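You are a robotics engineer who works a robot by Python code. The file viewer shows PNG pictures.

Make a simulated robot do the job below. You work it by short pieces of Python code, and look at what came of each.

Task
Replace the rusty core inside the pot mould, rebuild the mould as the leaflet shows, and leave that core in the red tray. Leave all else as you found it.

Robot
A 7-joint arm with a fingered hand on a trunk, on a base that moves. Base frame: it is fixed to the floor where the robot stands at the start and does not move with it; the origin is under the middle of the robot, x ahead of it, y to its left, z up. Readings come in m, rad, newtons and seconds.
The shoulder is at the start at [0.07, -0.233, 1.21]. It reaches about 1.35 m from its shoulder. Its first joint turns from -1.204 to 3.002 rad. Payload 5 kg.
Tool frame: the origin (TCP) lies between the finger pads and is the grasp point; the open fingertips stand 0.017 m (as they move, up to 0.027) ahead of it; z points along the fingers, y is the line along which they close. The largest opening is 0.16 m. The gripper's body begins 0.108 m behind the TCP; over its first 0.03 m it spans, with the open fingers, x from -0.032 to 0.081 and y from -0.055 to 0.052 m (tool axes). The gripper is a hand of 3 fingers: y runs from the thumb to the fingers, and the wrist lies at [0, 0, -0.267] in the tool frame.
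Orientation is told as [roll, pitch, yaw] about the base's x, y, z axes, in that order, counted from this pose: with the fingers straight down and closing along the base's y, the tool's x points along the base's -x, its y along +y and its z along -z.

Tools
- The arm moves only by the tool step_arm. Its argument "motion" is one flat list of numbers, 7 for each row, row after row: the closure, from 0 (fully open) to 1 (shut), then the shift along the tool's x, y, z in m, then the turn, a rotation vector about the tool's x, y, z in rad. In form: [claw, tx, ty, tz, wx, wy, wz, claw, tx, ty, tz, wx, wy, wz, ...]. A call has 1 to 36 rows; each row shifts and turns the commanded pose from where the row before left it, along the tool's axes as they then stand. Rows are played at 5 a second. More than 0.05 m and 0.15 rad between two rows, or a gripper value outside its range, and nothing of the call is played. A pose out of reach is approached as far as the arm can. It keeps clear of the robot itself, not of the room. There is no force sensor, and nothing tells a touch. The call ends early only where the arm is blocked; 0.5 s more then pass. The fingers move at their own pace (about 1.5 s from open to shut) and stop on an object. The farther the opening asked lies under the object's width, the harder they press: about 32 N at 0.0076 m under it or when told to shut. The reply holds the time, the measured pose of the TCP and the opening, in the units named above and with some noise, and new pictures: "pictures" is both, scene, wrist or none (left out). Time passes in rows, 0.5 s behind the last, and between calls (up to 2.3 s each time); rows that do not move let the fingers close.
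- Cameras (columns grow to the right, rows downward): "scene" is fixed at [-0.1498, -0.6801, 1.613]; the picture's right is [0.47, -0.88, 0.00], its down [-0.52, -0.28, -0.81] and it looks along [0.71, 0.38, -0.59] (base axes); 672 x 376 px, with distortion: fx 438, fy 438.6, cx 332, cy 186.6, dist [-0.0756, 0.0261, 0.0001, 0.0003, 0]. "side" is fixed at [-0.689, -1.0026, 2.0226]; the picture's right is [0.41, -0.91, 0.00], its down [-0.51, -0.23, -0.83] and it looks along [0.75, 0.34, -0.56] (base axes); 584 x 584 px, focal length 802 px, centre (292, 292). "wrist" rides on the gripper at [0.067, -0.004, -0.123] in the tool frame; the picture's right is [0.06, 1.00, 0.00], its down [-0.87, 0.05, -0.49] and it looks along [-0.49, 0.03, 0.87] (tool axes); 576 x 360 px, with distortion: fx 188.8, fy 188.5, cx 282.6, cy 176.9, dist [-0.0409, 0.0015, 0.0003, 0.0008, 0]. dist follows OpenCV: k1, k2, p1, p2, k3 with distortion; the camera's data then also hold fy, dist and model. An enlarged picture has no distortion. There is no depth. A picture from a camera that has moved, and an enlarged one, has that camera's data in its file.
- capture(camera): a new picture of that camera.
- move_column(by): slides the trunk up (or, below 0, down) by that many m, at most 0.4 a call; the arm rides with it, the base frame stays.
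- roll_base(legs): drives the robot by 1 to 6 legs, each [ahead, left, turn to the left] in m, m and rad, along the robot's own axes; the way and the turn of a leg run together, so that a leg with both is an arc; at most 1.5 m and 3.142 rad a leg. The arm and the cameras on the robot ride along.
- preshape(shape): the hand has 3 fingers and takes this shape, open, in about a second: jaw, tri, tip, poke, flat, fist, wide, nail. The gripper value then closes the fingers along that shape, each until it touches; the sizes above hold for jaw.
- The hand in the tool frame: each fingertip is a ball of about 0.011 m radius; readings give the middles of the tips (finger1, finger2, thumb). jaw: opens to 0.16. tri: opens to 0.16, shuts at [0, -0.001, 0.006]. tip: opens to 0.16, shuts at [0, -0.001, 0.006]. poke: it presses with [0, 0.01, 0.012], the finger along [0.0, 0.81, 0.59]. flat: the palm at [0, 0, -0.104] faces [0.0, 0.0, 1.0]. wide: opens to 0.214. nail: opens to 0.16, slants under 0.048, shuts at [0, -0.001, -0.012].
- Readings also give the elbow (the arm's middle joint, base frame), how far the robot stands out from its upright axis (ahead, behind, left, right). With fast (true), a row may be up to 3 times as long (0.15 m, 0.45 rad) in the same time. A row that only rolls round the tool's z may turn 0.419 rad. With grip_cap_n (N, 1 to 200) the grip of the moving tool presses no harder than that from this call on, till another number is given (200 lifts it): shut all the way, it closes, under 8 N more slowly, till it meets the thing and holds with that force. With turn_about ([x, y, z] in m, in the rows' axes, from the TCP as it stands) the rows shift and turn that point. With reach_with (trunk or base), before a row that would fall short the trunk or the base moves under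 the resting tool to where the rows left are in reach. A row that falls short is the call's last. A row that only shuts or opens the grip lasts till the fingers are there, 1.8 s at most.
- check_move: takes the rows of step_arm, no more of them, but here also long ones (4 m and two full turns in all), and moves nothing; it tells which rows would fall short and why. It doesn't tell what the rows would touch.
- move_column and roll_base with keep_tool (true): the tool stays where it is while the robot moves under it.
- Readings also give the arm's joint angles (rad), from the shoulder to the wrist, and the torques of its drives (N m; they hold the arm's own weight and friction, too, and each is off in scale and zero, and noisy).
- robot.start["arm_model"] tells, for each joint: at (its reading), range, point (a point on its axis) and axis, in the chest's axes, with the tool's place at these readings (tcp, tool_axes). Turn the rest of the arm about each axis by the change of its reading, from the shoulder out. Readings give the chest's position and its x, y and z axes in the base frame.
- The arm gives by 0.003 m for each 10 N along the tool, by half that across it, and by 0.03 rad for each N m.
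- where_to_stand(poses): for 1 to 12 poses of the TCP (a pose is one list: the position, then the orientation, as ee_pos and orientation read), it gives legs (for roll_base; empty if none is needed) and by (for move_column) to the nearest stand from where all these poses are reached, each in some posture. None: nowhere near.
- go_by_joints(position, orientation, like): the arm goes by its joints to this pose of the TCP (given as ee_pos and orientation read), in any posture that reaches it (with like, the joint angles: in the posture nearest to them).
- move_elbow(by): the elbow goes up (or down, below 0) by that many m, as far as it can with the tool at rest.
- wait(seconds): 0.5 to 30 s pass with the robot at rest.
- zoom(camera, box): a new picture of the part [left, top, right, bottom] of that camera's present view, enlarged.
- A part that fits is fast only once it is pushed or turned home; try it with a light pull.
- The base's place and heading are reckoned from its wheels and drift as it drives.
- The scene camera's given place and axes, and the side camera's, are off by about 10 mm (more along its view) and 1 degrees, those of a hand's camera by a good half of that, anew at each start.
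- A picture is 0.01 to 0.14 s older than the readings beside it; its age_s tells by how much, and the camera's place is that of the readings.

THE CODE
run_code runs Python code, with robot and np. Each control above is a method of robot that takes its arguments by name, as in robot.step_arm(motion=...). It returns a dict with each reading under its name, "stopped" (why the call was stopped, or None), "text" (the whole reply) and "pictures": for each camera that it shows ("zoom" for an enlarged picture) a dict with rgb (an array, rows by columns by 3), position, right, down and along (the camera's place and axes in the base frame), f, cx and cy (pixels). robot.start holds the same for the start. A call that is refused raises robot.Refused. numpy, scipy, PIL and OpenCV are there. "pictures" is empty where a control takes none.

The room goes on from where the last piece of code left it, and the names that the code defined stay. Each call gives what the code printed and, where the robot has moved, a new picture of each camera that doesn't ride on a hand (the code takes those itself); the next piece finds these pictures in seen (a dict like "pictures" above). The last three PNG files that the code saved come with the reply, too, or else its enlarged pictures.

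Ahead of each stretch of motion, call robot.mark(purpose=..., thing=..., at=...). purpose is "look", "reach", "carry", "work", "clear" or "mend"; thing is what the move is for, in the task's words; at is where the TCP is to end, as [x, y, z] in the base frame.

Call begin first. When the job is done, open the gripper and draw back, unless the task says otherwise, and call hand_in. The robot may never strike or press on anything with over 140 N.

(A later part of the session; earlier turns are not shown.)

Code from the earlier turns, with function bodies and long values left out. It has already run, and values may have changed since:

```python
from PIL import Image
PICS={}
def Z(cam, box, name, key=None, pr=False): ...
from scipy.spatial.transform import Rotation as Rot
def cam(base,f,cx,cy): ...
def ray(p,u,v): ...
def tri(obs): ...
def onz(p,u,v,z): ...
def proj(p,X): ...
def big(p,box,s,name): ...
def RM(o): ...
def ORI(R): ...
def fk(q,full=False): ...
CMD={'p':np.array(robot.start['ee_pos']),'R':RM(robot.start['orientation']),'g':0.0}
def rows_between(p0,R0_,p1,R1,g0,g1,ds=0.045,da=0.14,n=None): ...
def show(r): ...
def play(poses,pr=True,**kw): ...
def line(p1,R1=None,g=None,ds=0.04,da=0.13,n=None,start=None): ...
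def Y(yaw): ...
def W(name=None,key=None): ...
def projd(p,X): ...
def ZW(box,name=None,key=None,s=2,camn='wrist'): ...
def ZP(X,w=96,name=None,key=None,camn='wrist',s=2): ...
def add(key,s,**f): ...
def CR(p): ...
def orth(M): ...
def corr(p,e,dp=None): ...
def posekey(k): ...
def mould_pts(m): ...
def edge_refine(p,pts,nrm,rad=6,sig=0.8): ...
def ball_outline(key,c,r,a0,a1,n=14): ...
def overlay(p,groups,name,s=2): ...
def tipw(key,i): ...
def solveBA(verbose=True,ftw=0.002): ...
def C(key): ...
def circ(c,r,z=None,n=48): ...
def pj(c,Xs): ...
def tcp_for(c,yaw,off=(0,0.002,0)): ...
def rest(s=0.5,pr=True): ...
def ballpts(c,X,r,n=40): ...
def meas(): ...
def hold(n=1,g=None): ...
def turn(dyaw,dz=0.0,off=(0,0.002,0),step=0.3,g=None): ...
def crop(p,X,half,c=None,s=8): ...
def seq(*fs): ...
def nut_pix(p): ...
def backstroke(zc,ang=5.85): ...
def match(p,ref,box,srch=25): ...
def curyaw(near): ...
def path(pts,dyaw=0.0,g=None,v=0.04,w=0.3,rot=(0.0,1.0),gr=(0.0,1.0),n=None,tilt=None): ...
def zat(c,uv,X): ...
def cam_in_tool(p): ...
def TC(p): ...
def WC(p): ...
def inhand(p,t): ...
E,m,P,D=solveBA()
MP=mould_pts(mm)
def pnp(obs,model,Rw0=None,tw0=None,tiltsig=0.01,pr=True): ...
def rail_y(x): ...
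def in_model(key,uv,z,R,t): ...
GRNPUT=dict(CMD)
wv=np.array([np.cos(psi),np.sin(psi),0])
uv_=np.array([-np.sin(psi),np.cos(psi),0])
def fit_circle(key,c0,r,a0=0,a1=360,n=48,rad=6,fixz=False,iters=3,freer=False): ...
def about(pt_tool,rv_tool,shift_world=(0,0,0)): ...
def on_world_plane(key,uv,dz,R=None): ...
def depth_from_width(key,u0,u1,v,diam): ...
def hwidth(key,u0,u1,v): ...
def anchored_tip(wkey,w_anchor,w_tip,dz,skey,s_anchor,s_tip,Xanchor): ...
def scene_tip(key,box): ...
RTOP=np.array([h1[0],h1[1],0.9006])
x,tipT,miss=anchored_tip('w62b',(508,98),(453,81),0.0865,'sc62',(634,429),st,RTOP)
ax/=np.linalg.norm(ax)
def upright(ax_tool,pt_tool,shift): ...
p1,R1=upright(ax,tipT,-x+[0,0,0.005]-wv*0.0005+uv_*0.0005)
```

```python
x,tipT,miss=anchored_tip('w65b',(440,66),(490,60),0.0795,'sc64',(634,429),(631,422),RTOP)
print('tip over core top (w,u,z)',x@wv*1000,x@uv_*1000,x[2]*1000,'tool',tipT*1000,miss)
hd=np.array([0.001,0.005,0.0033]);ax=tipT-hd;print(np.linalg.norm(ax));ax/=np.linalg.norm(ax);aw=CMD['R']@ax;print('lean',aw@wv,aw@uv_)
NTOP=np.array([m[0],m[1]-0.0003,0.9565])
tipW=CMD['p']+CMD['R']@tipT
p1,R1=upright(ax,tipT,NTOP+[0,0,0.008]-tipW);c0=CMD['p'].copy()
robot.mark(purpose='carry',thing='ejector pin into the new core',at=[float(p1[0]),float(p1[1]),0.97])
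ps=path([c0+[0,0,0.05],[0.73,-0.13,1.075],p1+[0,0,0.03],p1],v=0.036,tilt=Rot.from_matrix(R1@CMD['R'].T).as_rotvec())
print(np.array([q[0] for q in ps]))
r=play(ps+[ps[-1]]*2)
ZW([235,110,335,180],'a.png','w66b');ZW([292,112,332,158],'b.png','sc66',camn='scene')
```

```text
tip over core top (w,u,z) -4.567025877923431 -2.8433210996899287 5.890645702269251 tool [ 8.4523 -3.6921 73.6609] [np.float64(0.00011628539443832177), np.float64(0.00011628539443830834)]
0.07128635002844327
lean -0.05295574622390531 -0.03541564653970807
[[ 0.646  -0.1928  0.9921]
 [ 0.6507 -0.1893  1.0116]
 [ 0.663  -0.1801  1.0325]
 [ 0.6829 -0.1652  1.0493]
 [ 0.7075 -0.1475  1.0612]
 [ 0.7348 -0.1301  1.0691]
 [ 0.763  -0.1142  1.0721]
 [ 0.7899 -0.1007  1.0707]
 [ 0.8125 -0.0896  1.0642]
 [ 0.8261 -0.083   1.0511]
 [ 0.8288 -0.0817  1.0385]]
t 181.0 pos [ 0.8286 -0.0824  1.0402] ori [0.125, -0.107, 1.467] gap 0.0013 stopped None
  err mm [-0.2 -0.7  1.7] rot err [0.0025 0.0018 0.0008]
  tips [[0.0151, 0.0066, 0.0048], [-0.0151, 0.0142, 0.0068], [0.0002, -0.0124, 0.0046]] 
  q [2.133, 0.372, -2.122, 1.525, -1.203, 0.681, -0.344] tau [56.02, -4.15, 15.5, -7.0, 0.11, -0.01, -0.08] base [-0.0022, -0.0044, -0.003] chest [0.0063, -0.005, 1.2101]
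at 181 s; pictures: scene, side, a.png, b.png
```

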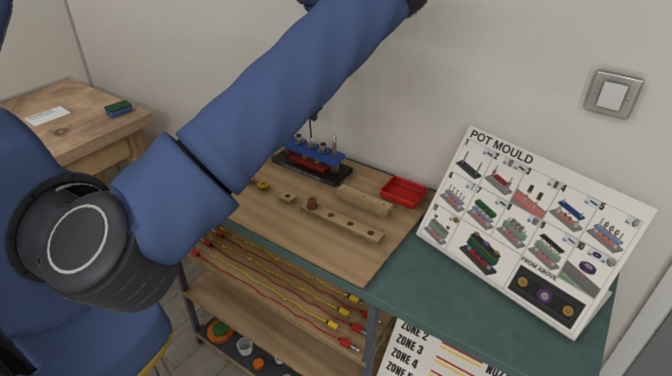

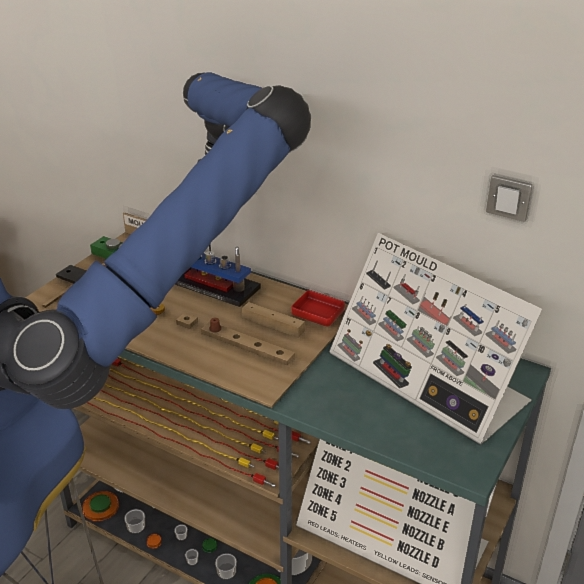

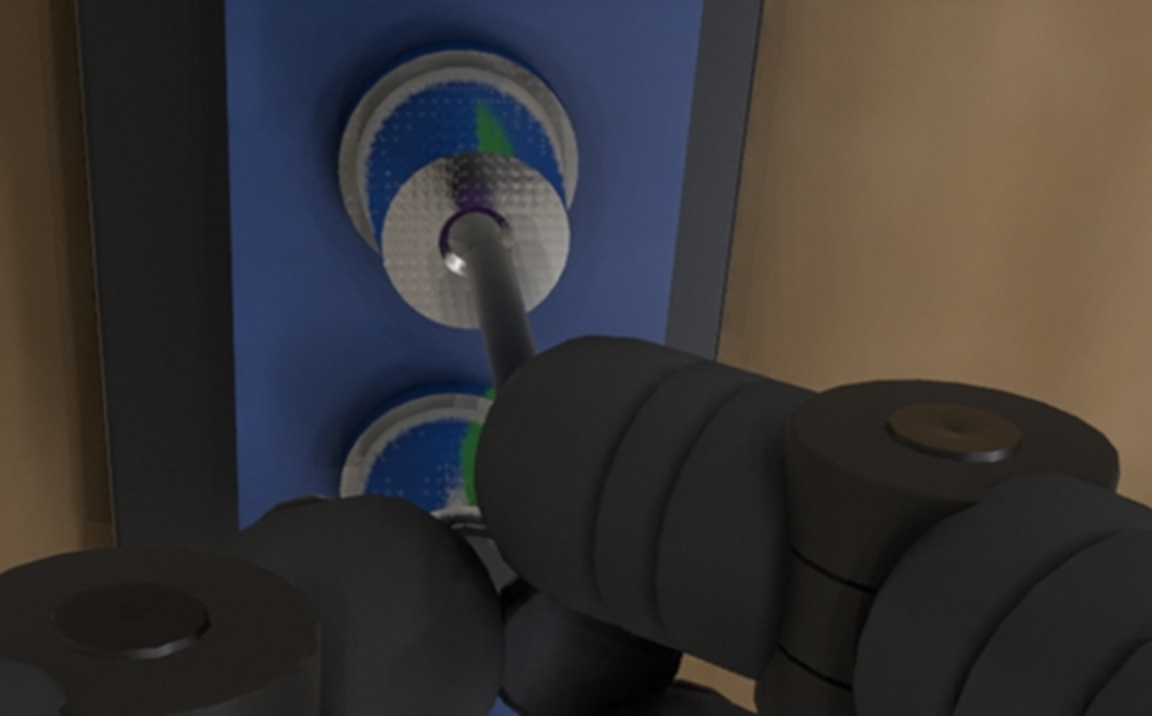

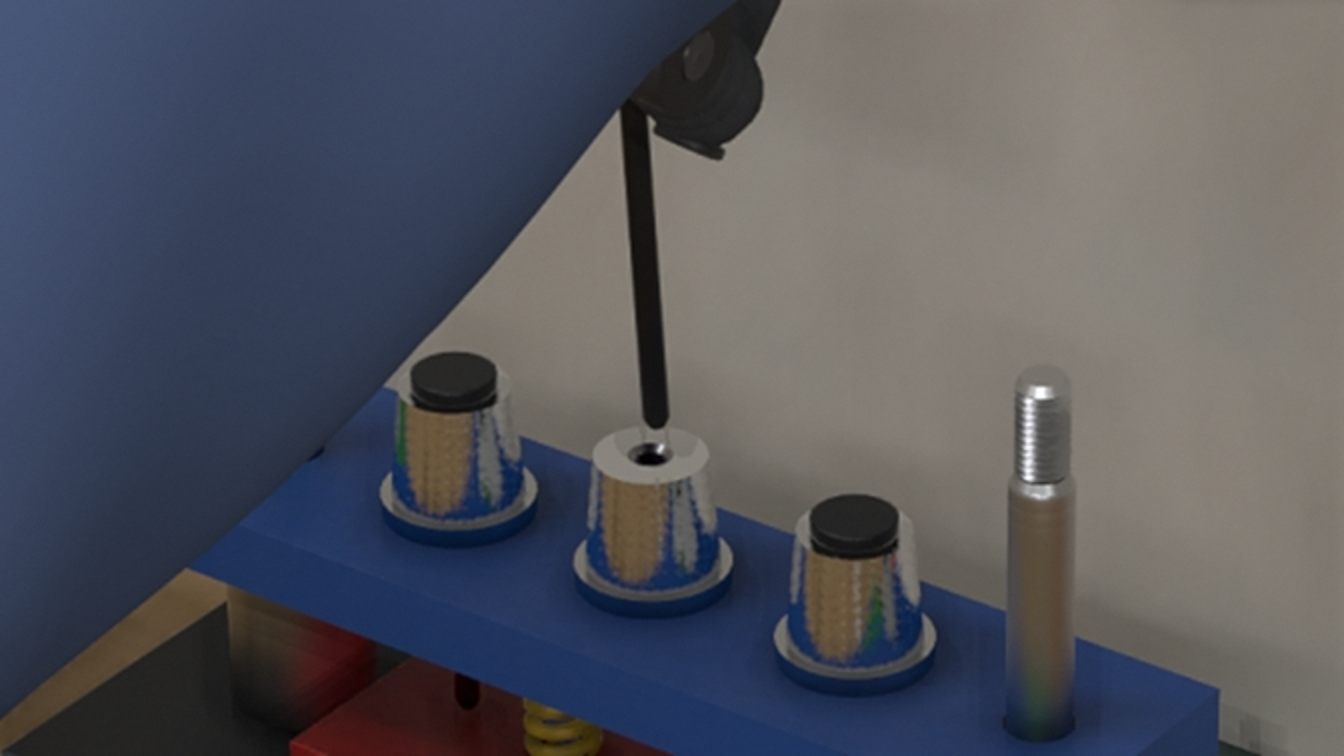

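```python
p=ZW([262,122,298,148],None,'w66z');im=p['rgb'].astype(float);im=np.clip((im-60)*2.2,0,255).astype(np.uint8)
Image.fromarray(im).resize((1152,716),Image.BICUBIC).save('a.png')
for tipuv in((486,250),(487,258)):
    x,tipT,miss=anchored_tip('w66b',(476,243),tipuv,0.0825,'sc66',(651,454),(656,418),NTOP)
    print('tip over core top (w,u,z)',x@wv*1000,x@uv_*1000,x[2]*1000,'tool',tipT*1000,miss)
    ax=tipT-hd;print(np.linalg.norm(ax));ax/=np.linalg.norm(ax);aw=CMD['R']@ax;print('lean',aw@wv,aw@uv_)
```

```text
tip over core top (w,u,z) -0.3818885844231789 -2.1073251938591904 8.036689795515048 tool [ 9.7802 -4.0765 73.9096] [np.float64(0.0004653689650409731), np.float64(0.00046536896504088723)]
0.07172993847579033
lean 0.004930118180595734 -0.01797344715229469
tip over core top (w,u,z) -0.3648293717279283 -1.637882452423093 8.083756100861155 tool [ 9.3085 -4.095  73.9106] [np.float64(5.583439475807584e-05), np.float64(5.5834394758071325e-05)]
0.07167708786739083
lean 0.005175868130075403 -0.011436018145591679
at 181 s; pictures: a.png
```

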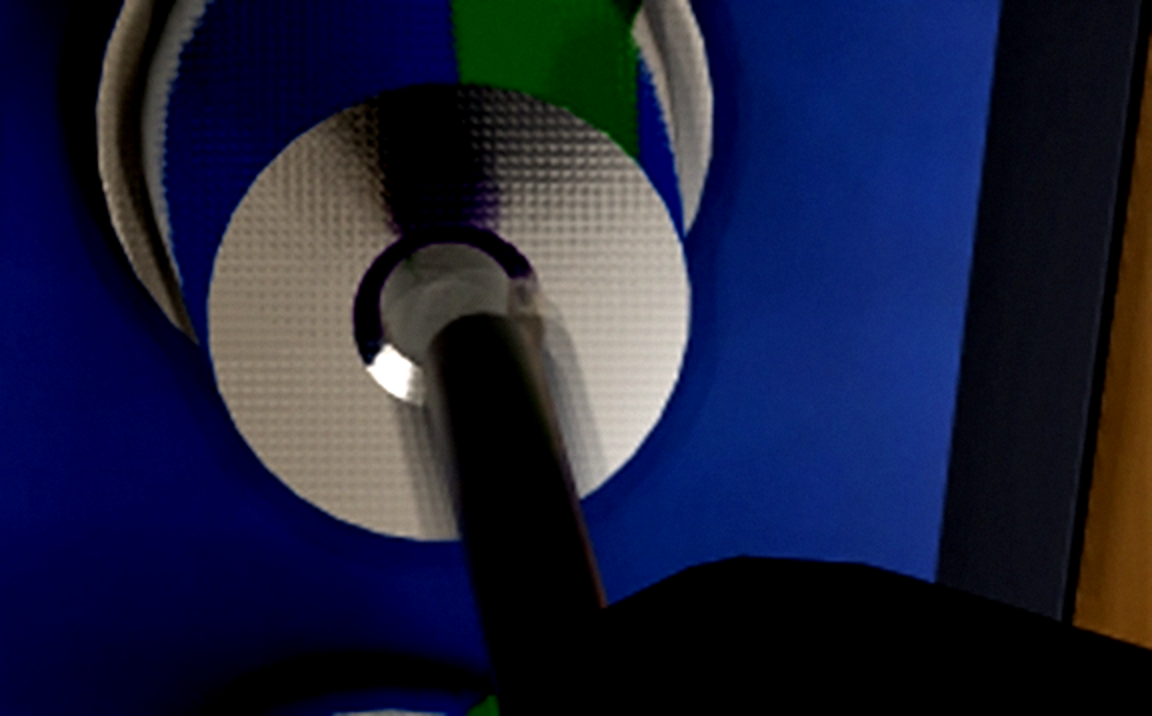

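```python
aw=np.array([0,0,-1.])+wv*0.005-uv_*0.035;aw/=np.linalg.norm(aw)
p1,R1=upright(CMD['R'].T@aw,tipT,wv*0.0004+uv_*0.0015+[0,0,-0.004])
robot.mark(purpose='work',thing='ejector pin into the new core',at=[float(p1[0]),float(p1[1]),float(p1[2]-0.063)])
r=play(seq(lambda:line(p1,R1,n=2),lambda:hold(1),lambda:line(p1-[0,0,0.019],n=4)))
ZW([235,120,335,200],'a.png','w67b');ZW([292,112,332,158],'b.png','sc67',camn='scene')
```

```text
t 182.7 pos [ 0.8299 -0.0832  1.0166] ori [0.127, -0.138, 1.464] gap 0.0013 stopped None
  err mm [ 0.5 -0.4  1.1] rot err [-0.0018 -0.0007 -0.0019]
  tips [[0.0151, 0.0066, 0.0048], [-0.0151, 0.0142, 0.0068], [0.0002, -0.0124, 0.0046]] 
  q [2.098, 0.4, -2.11, 1.539, -1.169, 0.653, -0.335] tau [56.53, -5.1, 16.86, -6.87, 0.24, 0.02, -0.2] base [-0.0022, -0.0044, -0.003] chest [0.0066, -0.005, 1.2101]
at 183 s; pictures: scene, side, a.png, b.png
```

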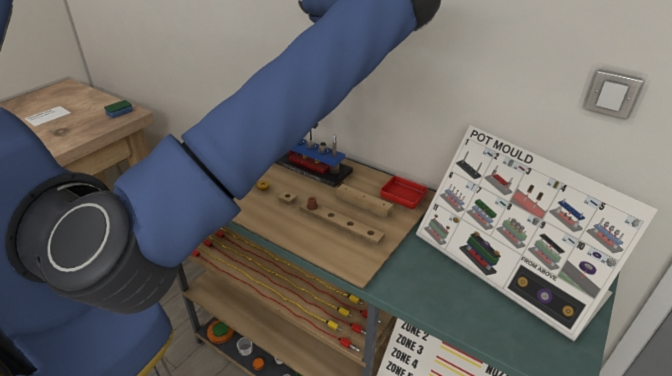

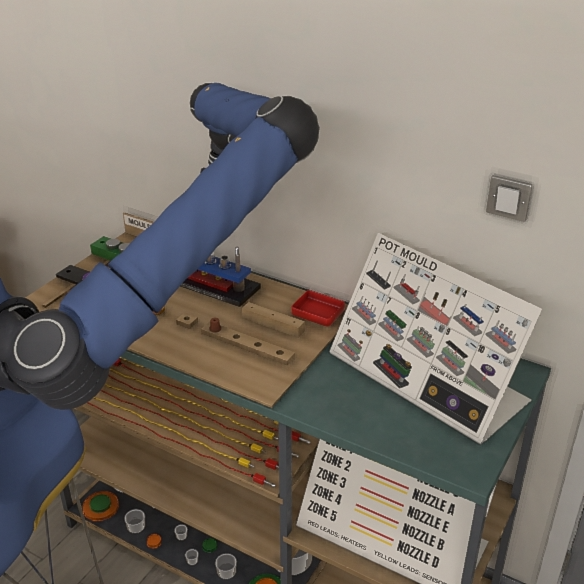

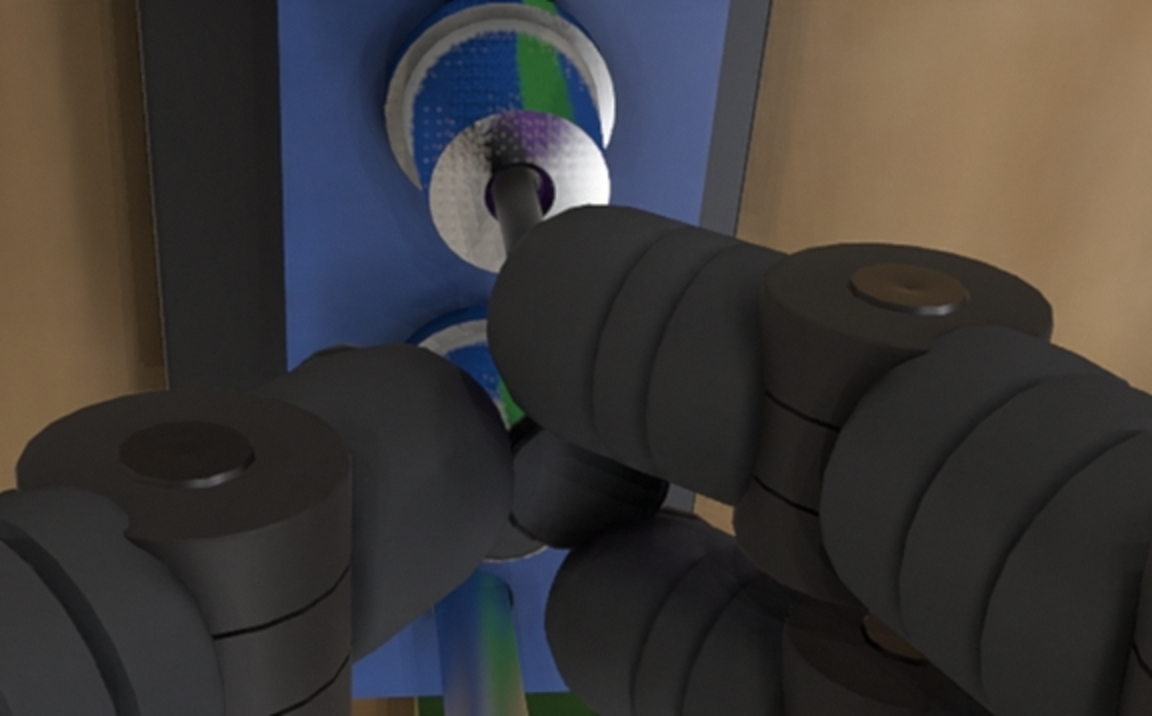

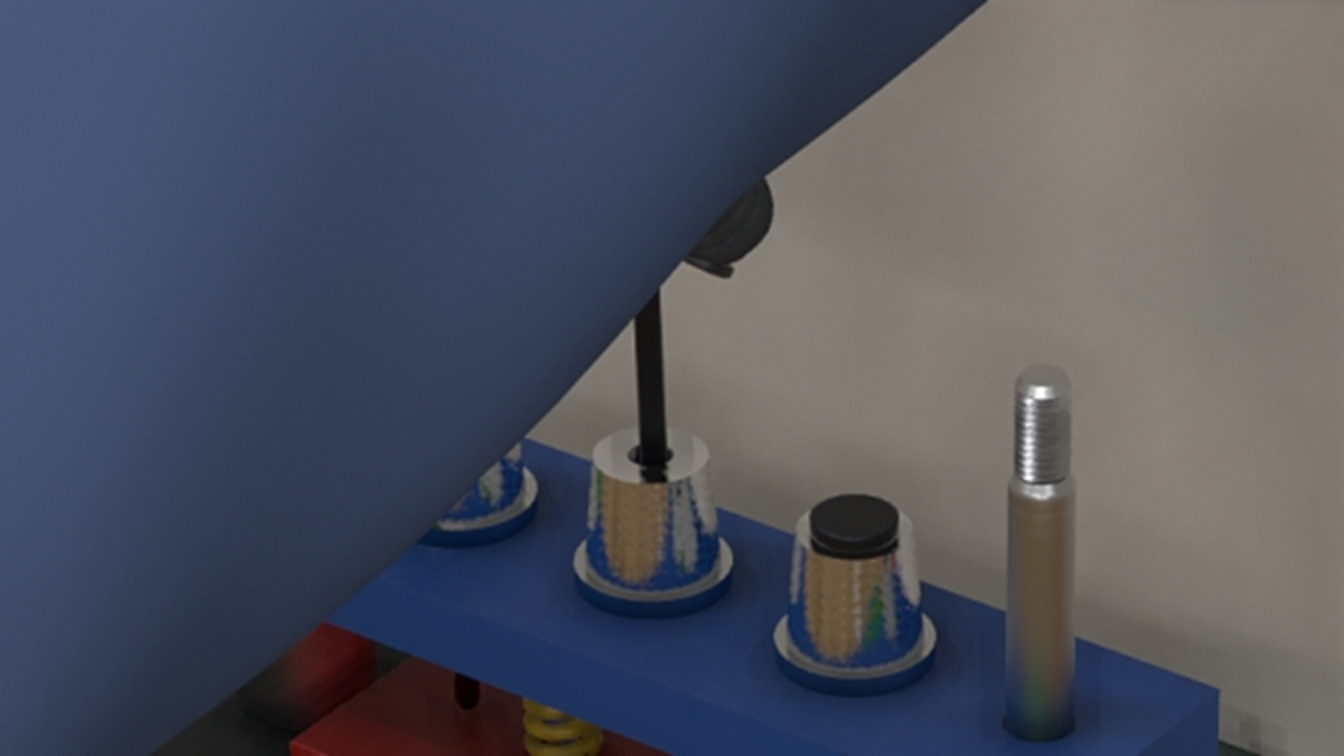

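```python
r=play(seq(lambda:line(CMD['p']-[0,0,0.042]-wv*0.0003+uv_*0.0003,n=6),lambda:hold(1)))
ZW([235,130,335,200],'a.png','w68b');ZW([292,122,332,168],'b.png','sc68',camn='scene')
```

```text
t 184.2 pos [ 0.8303 -0.0837  0.9751] ori [0.127, -0.138, 1.464] gap 0.0013 stopped None
  err mm [ 1.1 -1.2  1.6] rot err [-0.0018 -0.0007 -0.0019]
  tips [[0.0151, 0.0066, 0.0048], [-0.0151, 0.0142, 0.0068], [0.0002, -0.0124, 0.0046]] 
  q [2.054, 0.403, -2.121, 1.555, -1.131, 0.607, -0.318] tau [57.86, -4.26, 16.8, -5.47, 0.18, -0.14, -0.16] base [-0.0022, -0.0044, -0.003] chest [0.0067, -0.005, 1.2104]
at 184 s; pictures: scene, side, a.png, b.png
```

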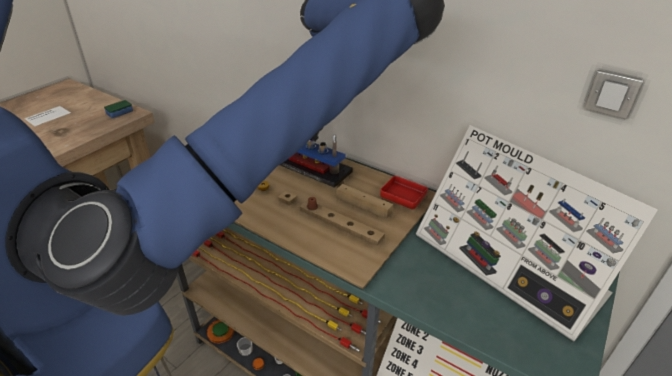

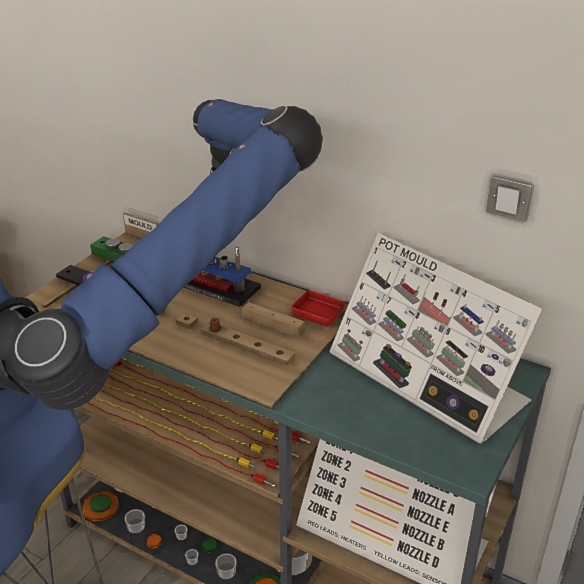

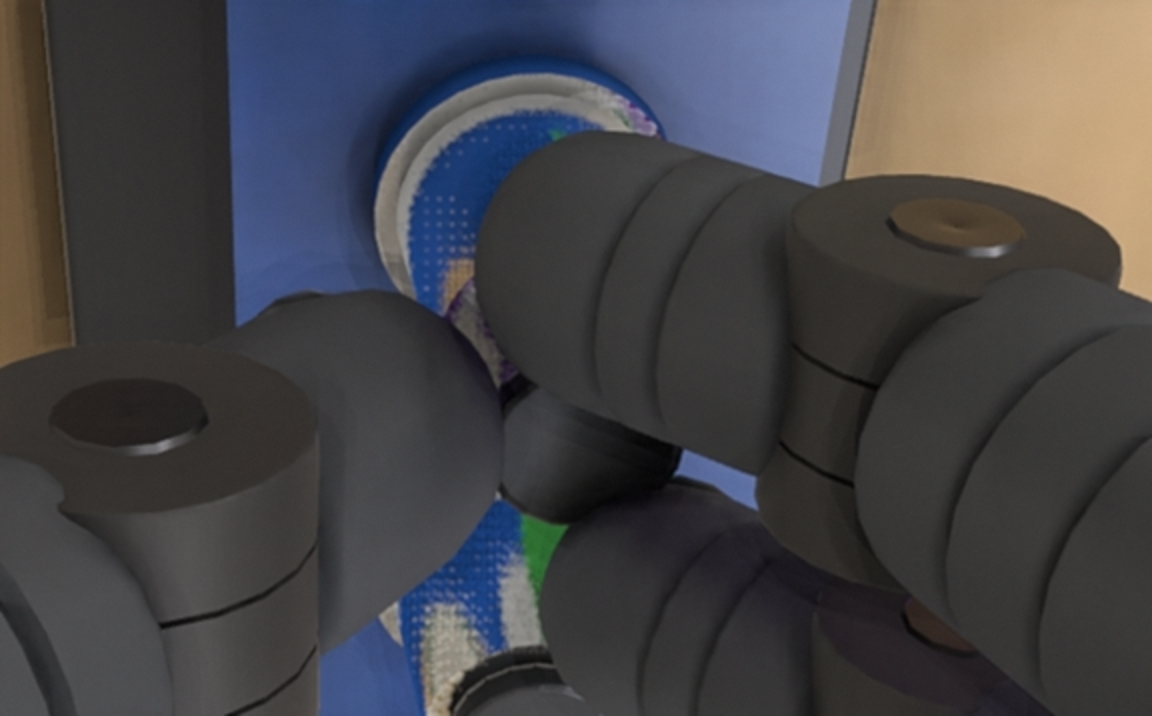

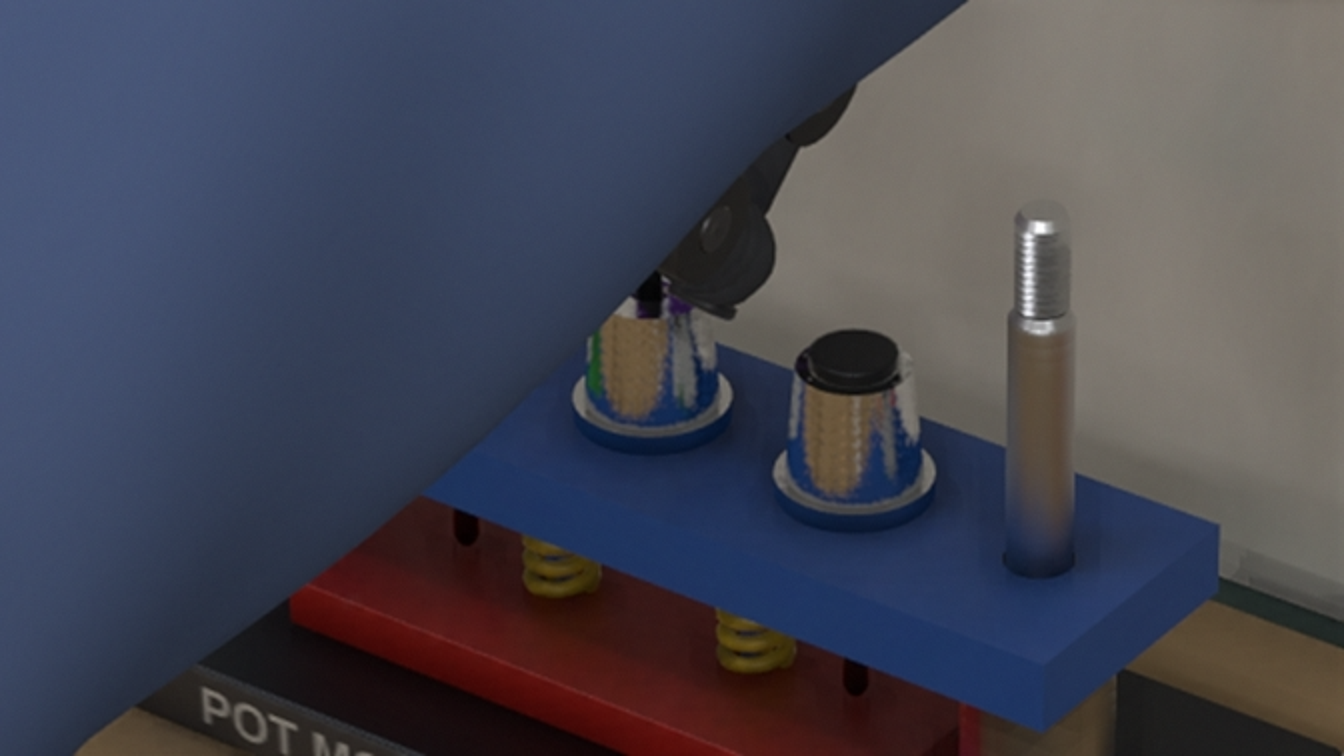

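```python
r=play(seq(lambda:line(CMD['p']-[0,0,0.0025],n=1),lambda:hold(1,0.8)),pr=False)
ZW([235,130,335,200],'a.png','w69b')
c0=CMD['p'].copy();end=GRNPUT['p']+[0,0,0.05]
robot.mark(purpose='reach',thing='green cavity plate',at=[float(v) for v in GRNPUT['p']])
tl=Rot.from_matrix(GRNPUT['R']@CMD['R'].T).as_rotvec()
ps=path([c0+[0,0,0.085],[0.825,0.06,1.07],end+[0,0,0.08],end],g=0.48,v=0.045,tilt=tl,gr=(0.3,0.9))
print(np.array([q[0] for q in ps]))
r=play(ps+[ps[-1]]*2)
ZW([282,120,338,168],'b.png','sc70',camn='scene')
ZW([170,0,400,290],'c.png','w70b')
```

```text
[[ 0.8291 -0.0818  0.9877]
 [ 0.829  -0.0768  1.0127]
 [ 0.8285 -0.0608  1.041 ]
 [ 0.8276 -0.0283  1.06  ]
 [ 0.8264  0.0131  1.0645]
 [ 0.8255  0.0565  1.0622]
 [ 0.8251  0.0991  1.0533]
 [ 0.825   0.1377  1.0377]
 [ 0.825   0.1655  1.0119]
 [ 0.825   0.1792  0.9823]
 [ 0.825   0.1837  0.9571]
 [ 0.825   0.1844  0.9405]]
t 188.2 pos [0.8251 0.1835 0.9402] ori [-0.002, -0.003, 1.464] gap 0.0835 stopped None
  err mm [ 0.1 -0.9 -0.3] rot err [ 0.0028 -0.0023 -0.0018]
  tips [[0.0148, 0.0523, 0.0067], [-0.0146, 0.0524, 0.006], [-0.0001, -0.0539, 0.0066]] 
  q [1.986, -0.051, -2.058, 1.333, -1.166, 0.513, -0.073] tau [58.0, 4.89, 14.72, -6.76, -0.11, -0.41, -0.15] base [-0.0022, -0.0044, -0.003] chest [0.0063, -0.0001, 1.2091]
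at 188 s; pictures: scene, side, a.png, b.png, c.png
```

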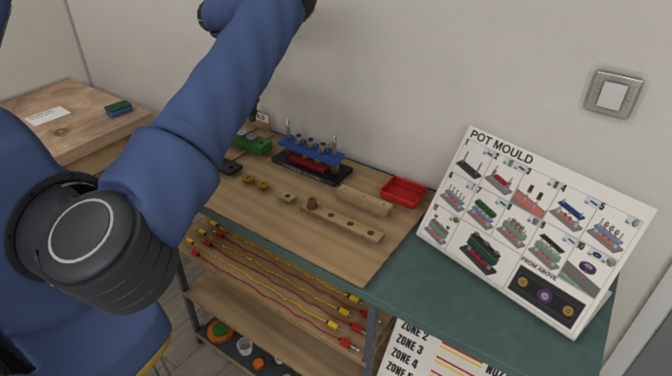

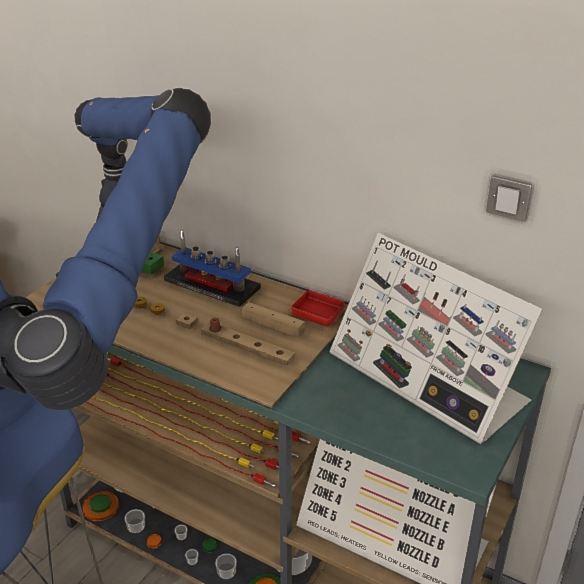

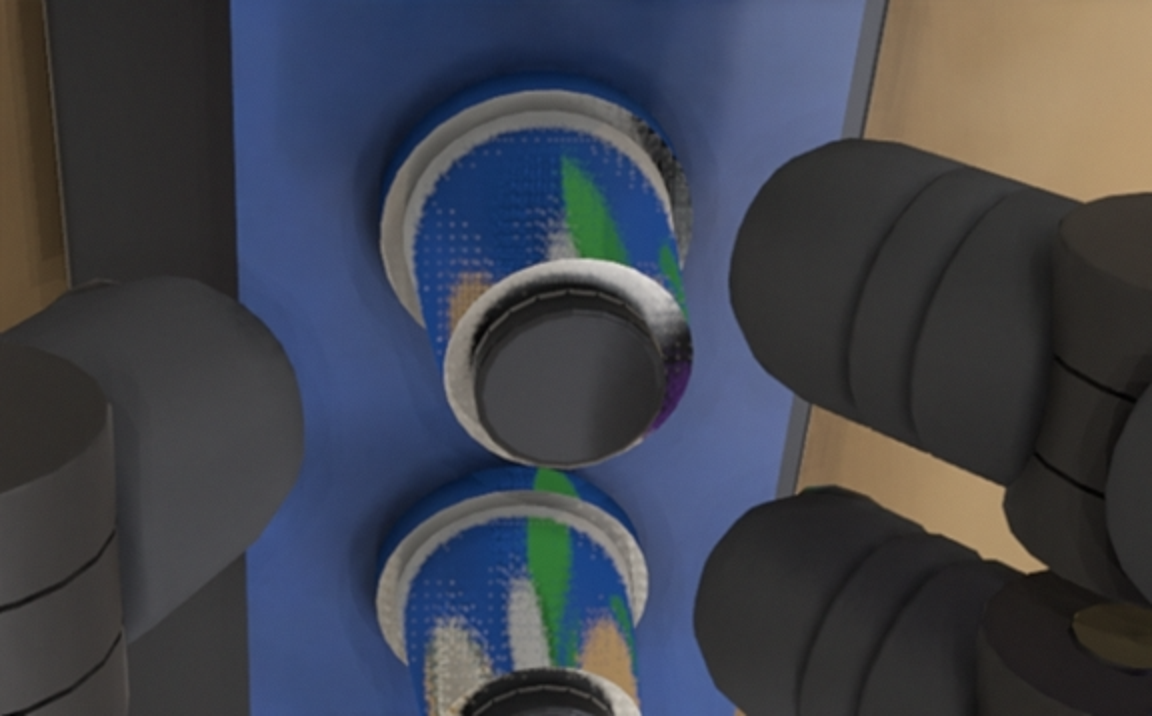

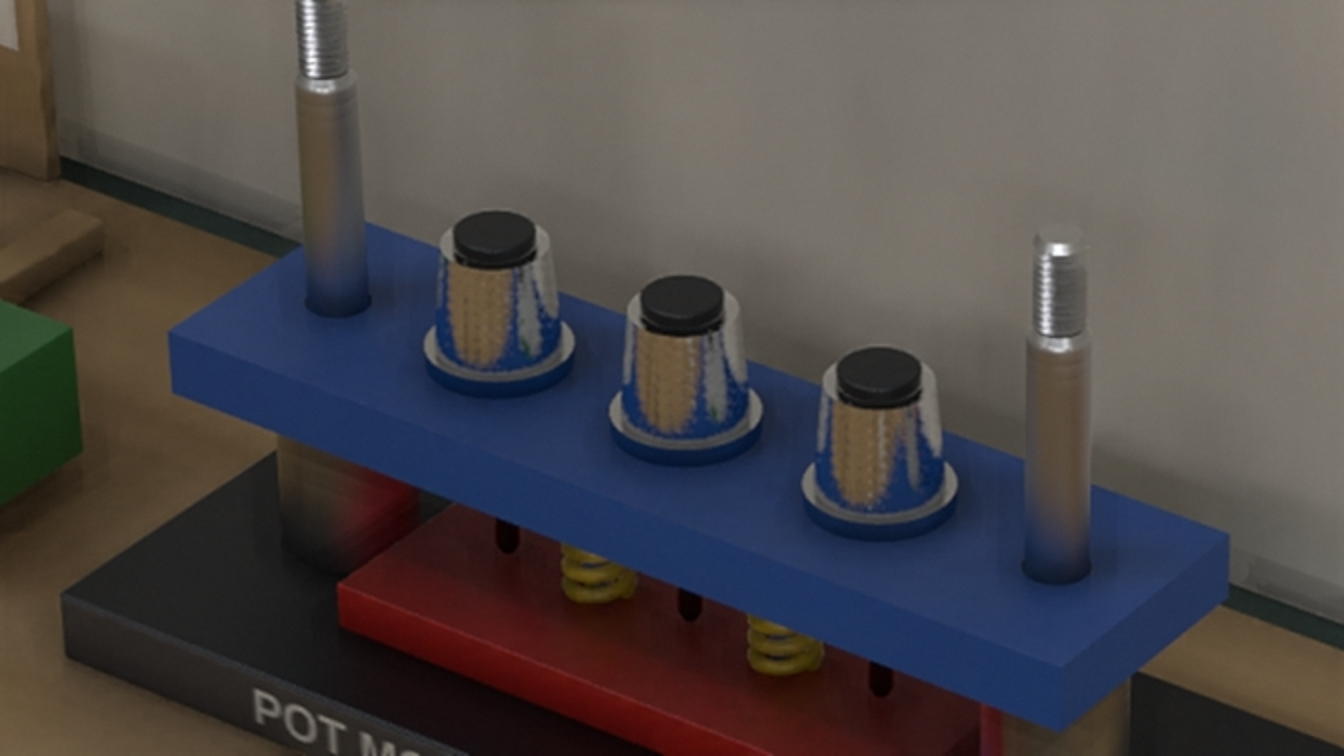

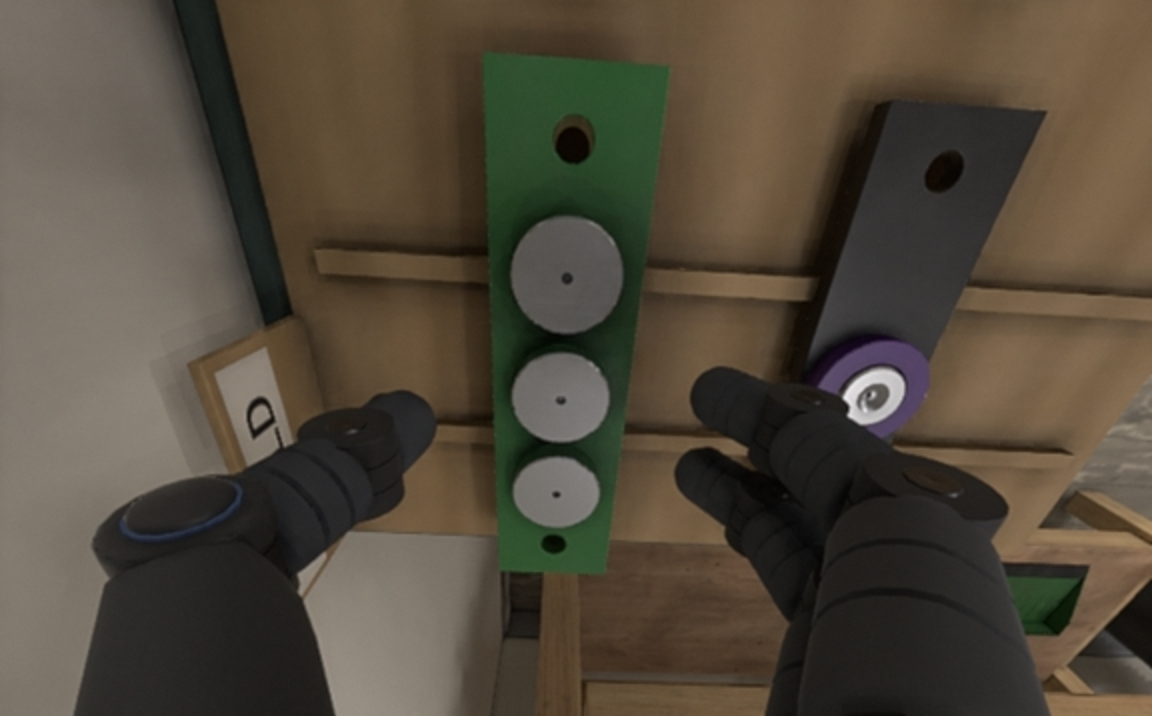

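```python
for k in ['w38a','w39a','w41a','w42a','w43a','w43c','w43d','w44a','w44b','w44c','w44d','w40c','w40d','w41c','w41d','w38c','w38d','w37c','w37d','w36c','w36d']:
    p=PICS[k];print(k,np.round(p['cmd']['p'],4),round(float(p['cmd']['g']),2),p['rgb'].shape,round(p['f'],1),round(p['cx'],1),round(p['cy'],1), np.round(p['state']['ee_pos'],4))
W('a.png','w71')
ZW([205,0,375,90],'b.png','w71c');ZW([225,215,335,285],'c.png','w71d');print(MP)
```

```text
w38a [ 0.8228 -0.0801  0.9545] 1.0 (358, 576, 3) 668.1 279.6 186.0 [ 0.8239 -0.0789  0.9531]
w39a [ 0.8228 -0.0801  0.9745] 1.0 (358, 576, 3) 668.1 279.6 186.0 [ 0.8227 -0.0797  0.9756]
w41a [0.825  0.1844 0.892 ] 1.0 (358, 576, 3) 668.1 279.6 186.0 [0.8265 0.1861 0.8941]
w42a [0.825  0.1844 0.8905] 1.0 (358, 576, 3) 668.1 279.6 186.0 [0.8254 0.1863 0.8928]
w43a [0.825  0.1844 0.8905] 0.54 (358, 576, 3) 668.1 279.6 186.0 [0.8254 0.1855 0.8921]
w43c [0.825  0.1844 0.8905] 0.54 (358, 576, 3) 609.5 263.1 621.3 [0.8254 0.1855 0.8921]
w43d [0.825  0.1844 0.8905] 0.54 (358, 576, 3) 940.5 301.5 -190.5 [0.8254 0.1855 0.8921]
w44a [ 0.8214 -0.0805  0.995 ] 0.7 (358, 576, 3) 513.1 281.4 253.9 [ 0.8213 -0.0795  0.9964]
w44b [ 0.8214 -0.0805  0.995 ] 0.7 (358, 576, 3) 222.2 285.3 220.8 [ 0.8213 -0.0795  0.9964]
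w44c [ 0.8214 -0.0805  0.995 ] 0.7 (358, 576, 3) 783.9 256.5 722.8 [ 0.8213 -0.0795  0.9964]
w44d [ 0.8214 -0.0805  0.995 ] 0.7 (358, 576, 3) 925.4 311.1 -64.3 [ 0.8213 -0.0795  0.9964]
w40c [ 0.8228 -0.0801  1.0325] 1.0 (358, 576, 3) 609.5 263.1 621.3 [ 0.8251 -0.0804  1.034 ]
w40d [ 0.8228 -0.0801  1.0325] 1.0 (358, 576, 3) 940.5 301.5 -190.5 [ 0.8251 -0.0804  1.034 ]
w41c [0.825  0.1844 0.892 ] 1.0 (358, 576, 3) 609.5 263.1 621.3 [0.8265 0.1861 0.8941]
w41d [0.825  0.1844 0.892 ] 1.0 (358, 576, 3) 940.5 301.5 -190.5 [0.8265 0.1861 0.8941]
w38c [ 0.8228 -0.0801  0.9545] 1.0 (358, 576, 3) 609.5 263.1 621.3 [ 0.8239 -0.0789  0.9531]
w38d [ 0.8228 -0.0801  0.9545] 1.0 (358, 576, 3) 940.5 301.5 -190.5 [ 0.8239 -0.0789  0.9531]
w37c [ 0.8229 -0.0815  1.    ] 0.48 (358, 576, 3) 783.9 256.5 722.8 [ 0.8216 -0.0825  0.9998]
w37d [ 0.8229 -0.0815  1.    ] 0.48 (358, 576, 3) 1073.1 314.9 -131.8 [ 0.8216 -0.0825  0.9998]
w36c [0.69   0.1989 0.8787] 0.53 (358, 576, 3) 609.5 263.1 621.3 [0.692  0.1986 0.8807]
w36d [0.69   0.1989 0.8787] 0.53 (358, 576, 3) 940.5 301.5 -190.5 [0.692  0.1986 0.8807]
{'studL': array([0.    , 0.0846, 1.    ]), 'studR': array([ 0.    , -0.0846,  1.    ]), 'bush': array([0.    , 0.    , 0.9941]), 'tp_fl': array([-0.0276,  0.1043,  0.9822]), 'tp_fr': array([-0.0276, -0.1043,  0.9822]), 'tp_bl': array([0.0276, 0.1043, 0.9822]), 'tp_br': array([ 0.0276, -0.1043,  0.9822]), 'g_fl': array([-0.0274,  0.1043,  0.9602]), 'g_fr': array([-0.0274, -0.1043,  0.9602]), 'g_bl': array([0.0274, 0.1043, 0.9602]), 'g_br': array([ 0.0274, -0.1043,  0.9602]), 'b_fl': array([-0.049 ,  0.1187,  0.876 ]), 'b_fr': array([-0.049 , -0.1187,  0.876 ]), 'b_bl': array([0.049 , 0.1187, 0.876 ]), 'b_br': array([ 0.049 , -0.1187,  0.876 ]), 'bl_fl': array([-0.0274,  0.1043,  0.9305]), 'bl_fr':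 array([-0.0274, -0.1043,  0.9305]), 'bl_bl': array([0.0274, 0.1043, 0.9305]), 'bl_br': array([ 0.0274, -0.1043,  0.9305])}
at 188 s; pictures: a.png, b.png, c.png
```

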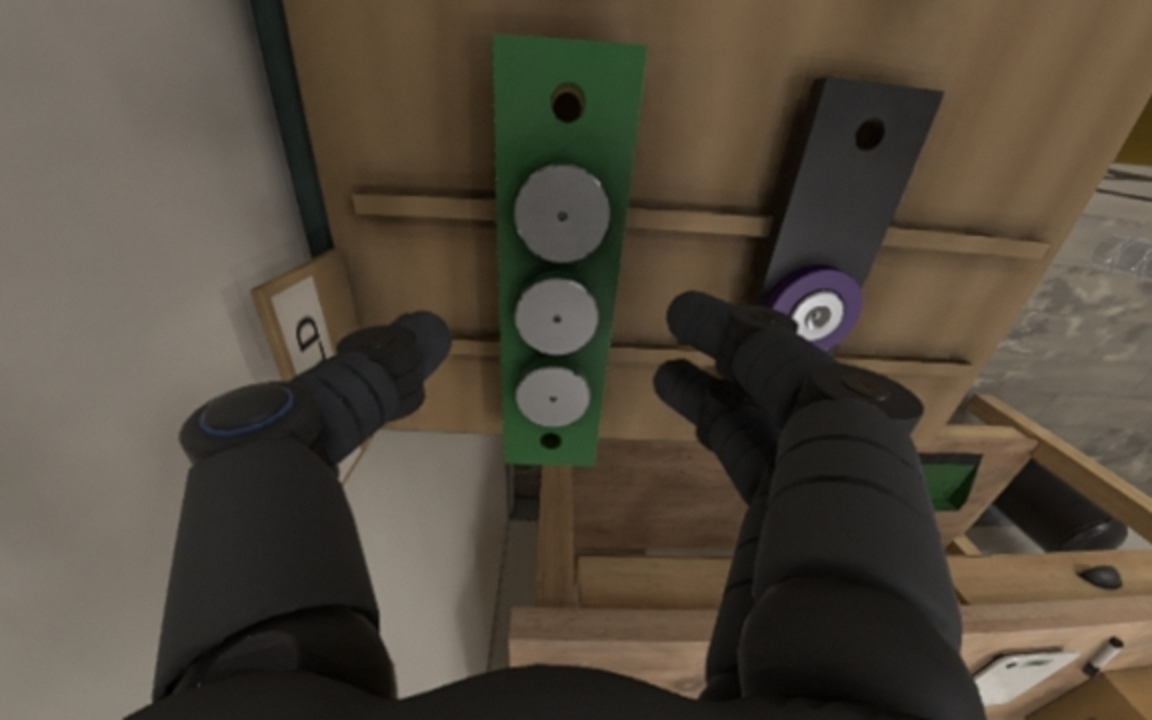

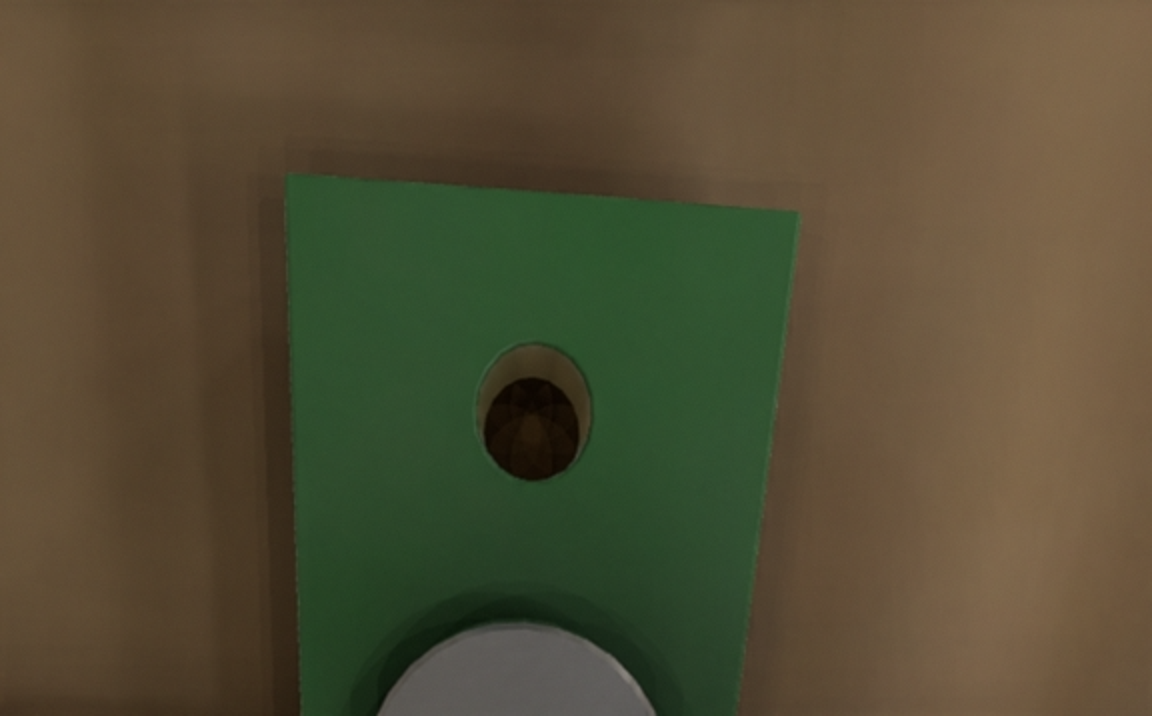

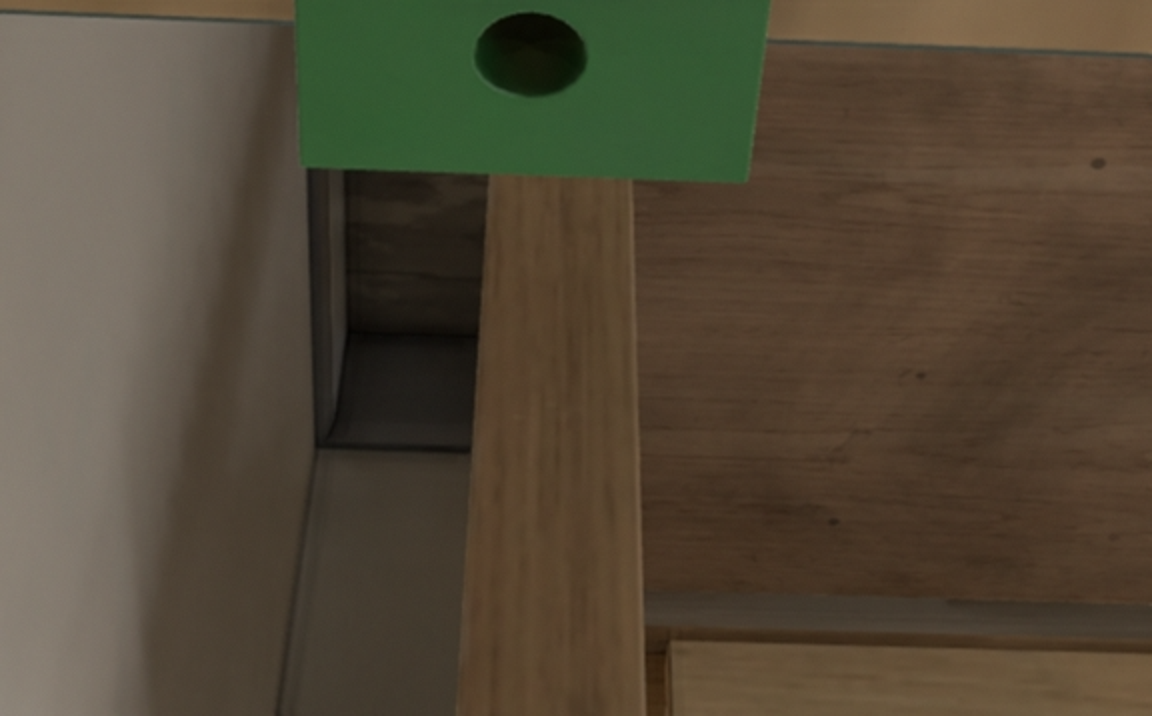

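```python
obs=[('w71c','g_br',(287,173)),('w71c','g_fr',(799,212)),('w71d','g_bl',(302,165)),('w71d','g_fl',(749,182))]
Rg,tg=pnp(obs,MP,tw0=[0.825,0.1844,0.898-0.9602])
print('plate top centre in tool',Rg@np.array([0,0,0.9602])+tg, 'rot', Rot.from_matrix(Rg).as_rotvec())
print(Rg)
def sv(k,n): 
    im=Image.fromarray(PICS[k]['rgb']);im.resize((im.width*2,im.height*2),Image.BICUBIC).save(n)
sv('w38c','a.png');sv('w38d','b.png');sv('w40c','c.png')
```

```text
pnp: offset from prior (as seen from the command) mm [ 0.7  -0.14  0.47] rot mrad [-3.5  2.2  0.6] res px [ 0.6  0.5 -0.3 -1.1  2.2  0.8 -2.6 -0.2]
plate top centre in tool [ 0.0001 -0.0007  0.042 ] rot [ 2.2197 -2.2178 -0.0021]
[[ 0.0009 -1.     -0.0037]
 [-1.     -0.0008 -0.0018]
 [ 0.0018  0.0037 -1.    ]]
at 188 s; pictures: a.png, b.png, c.png
```

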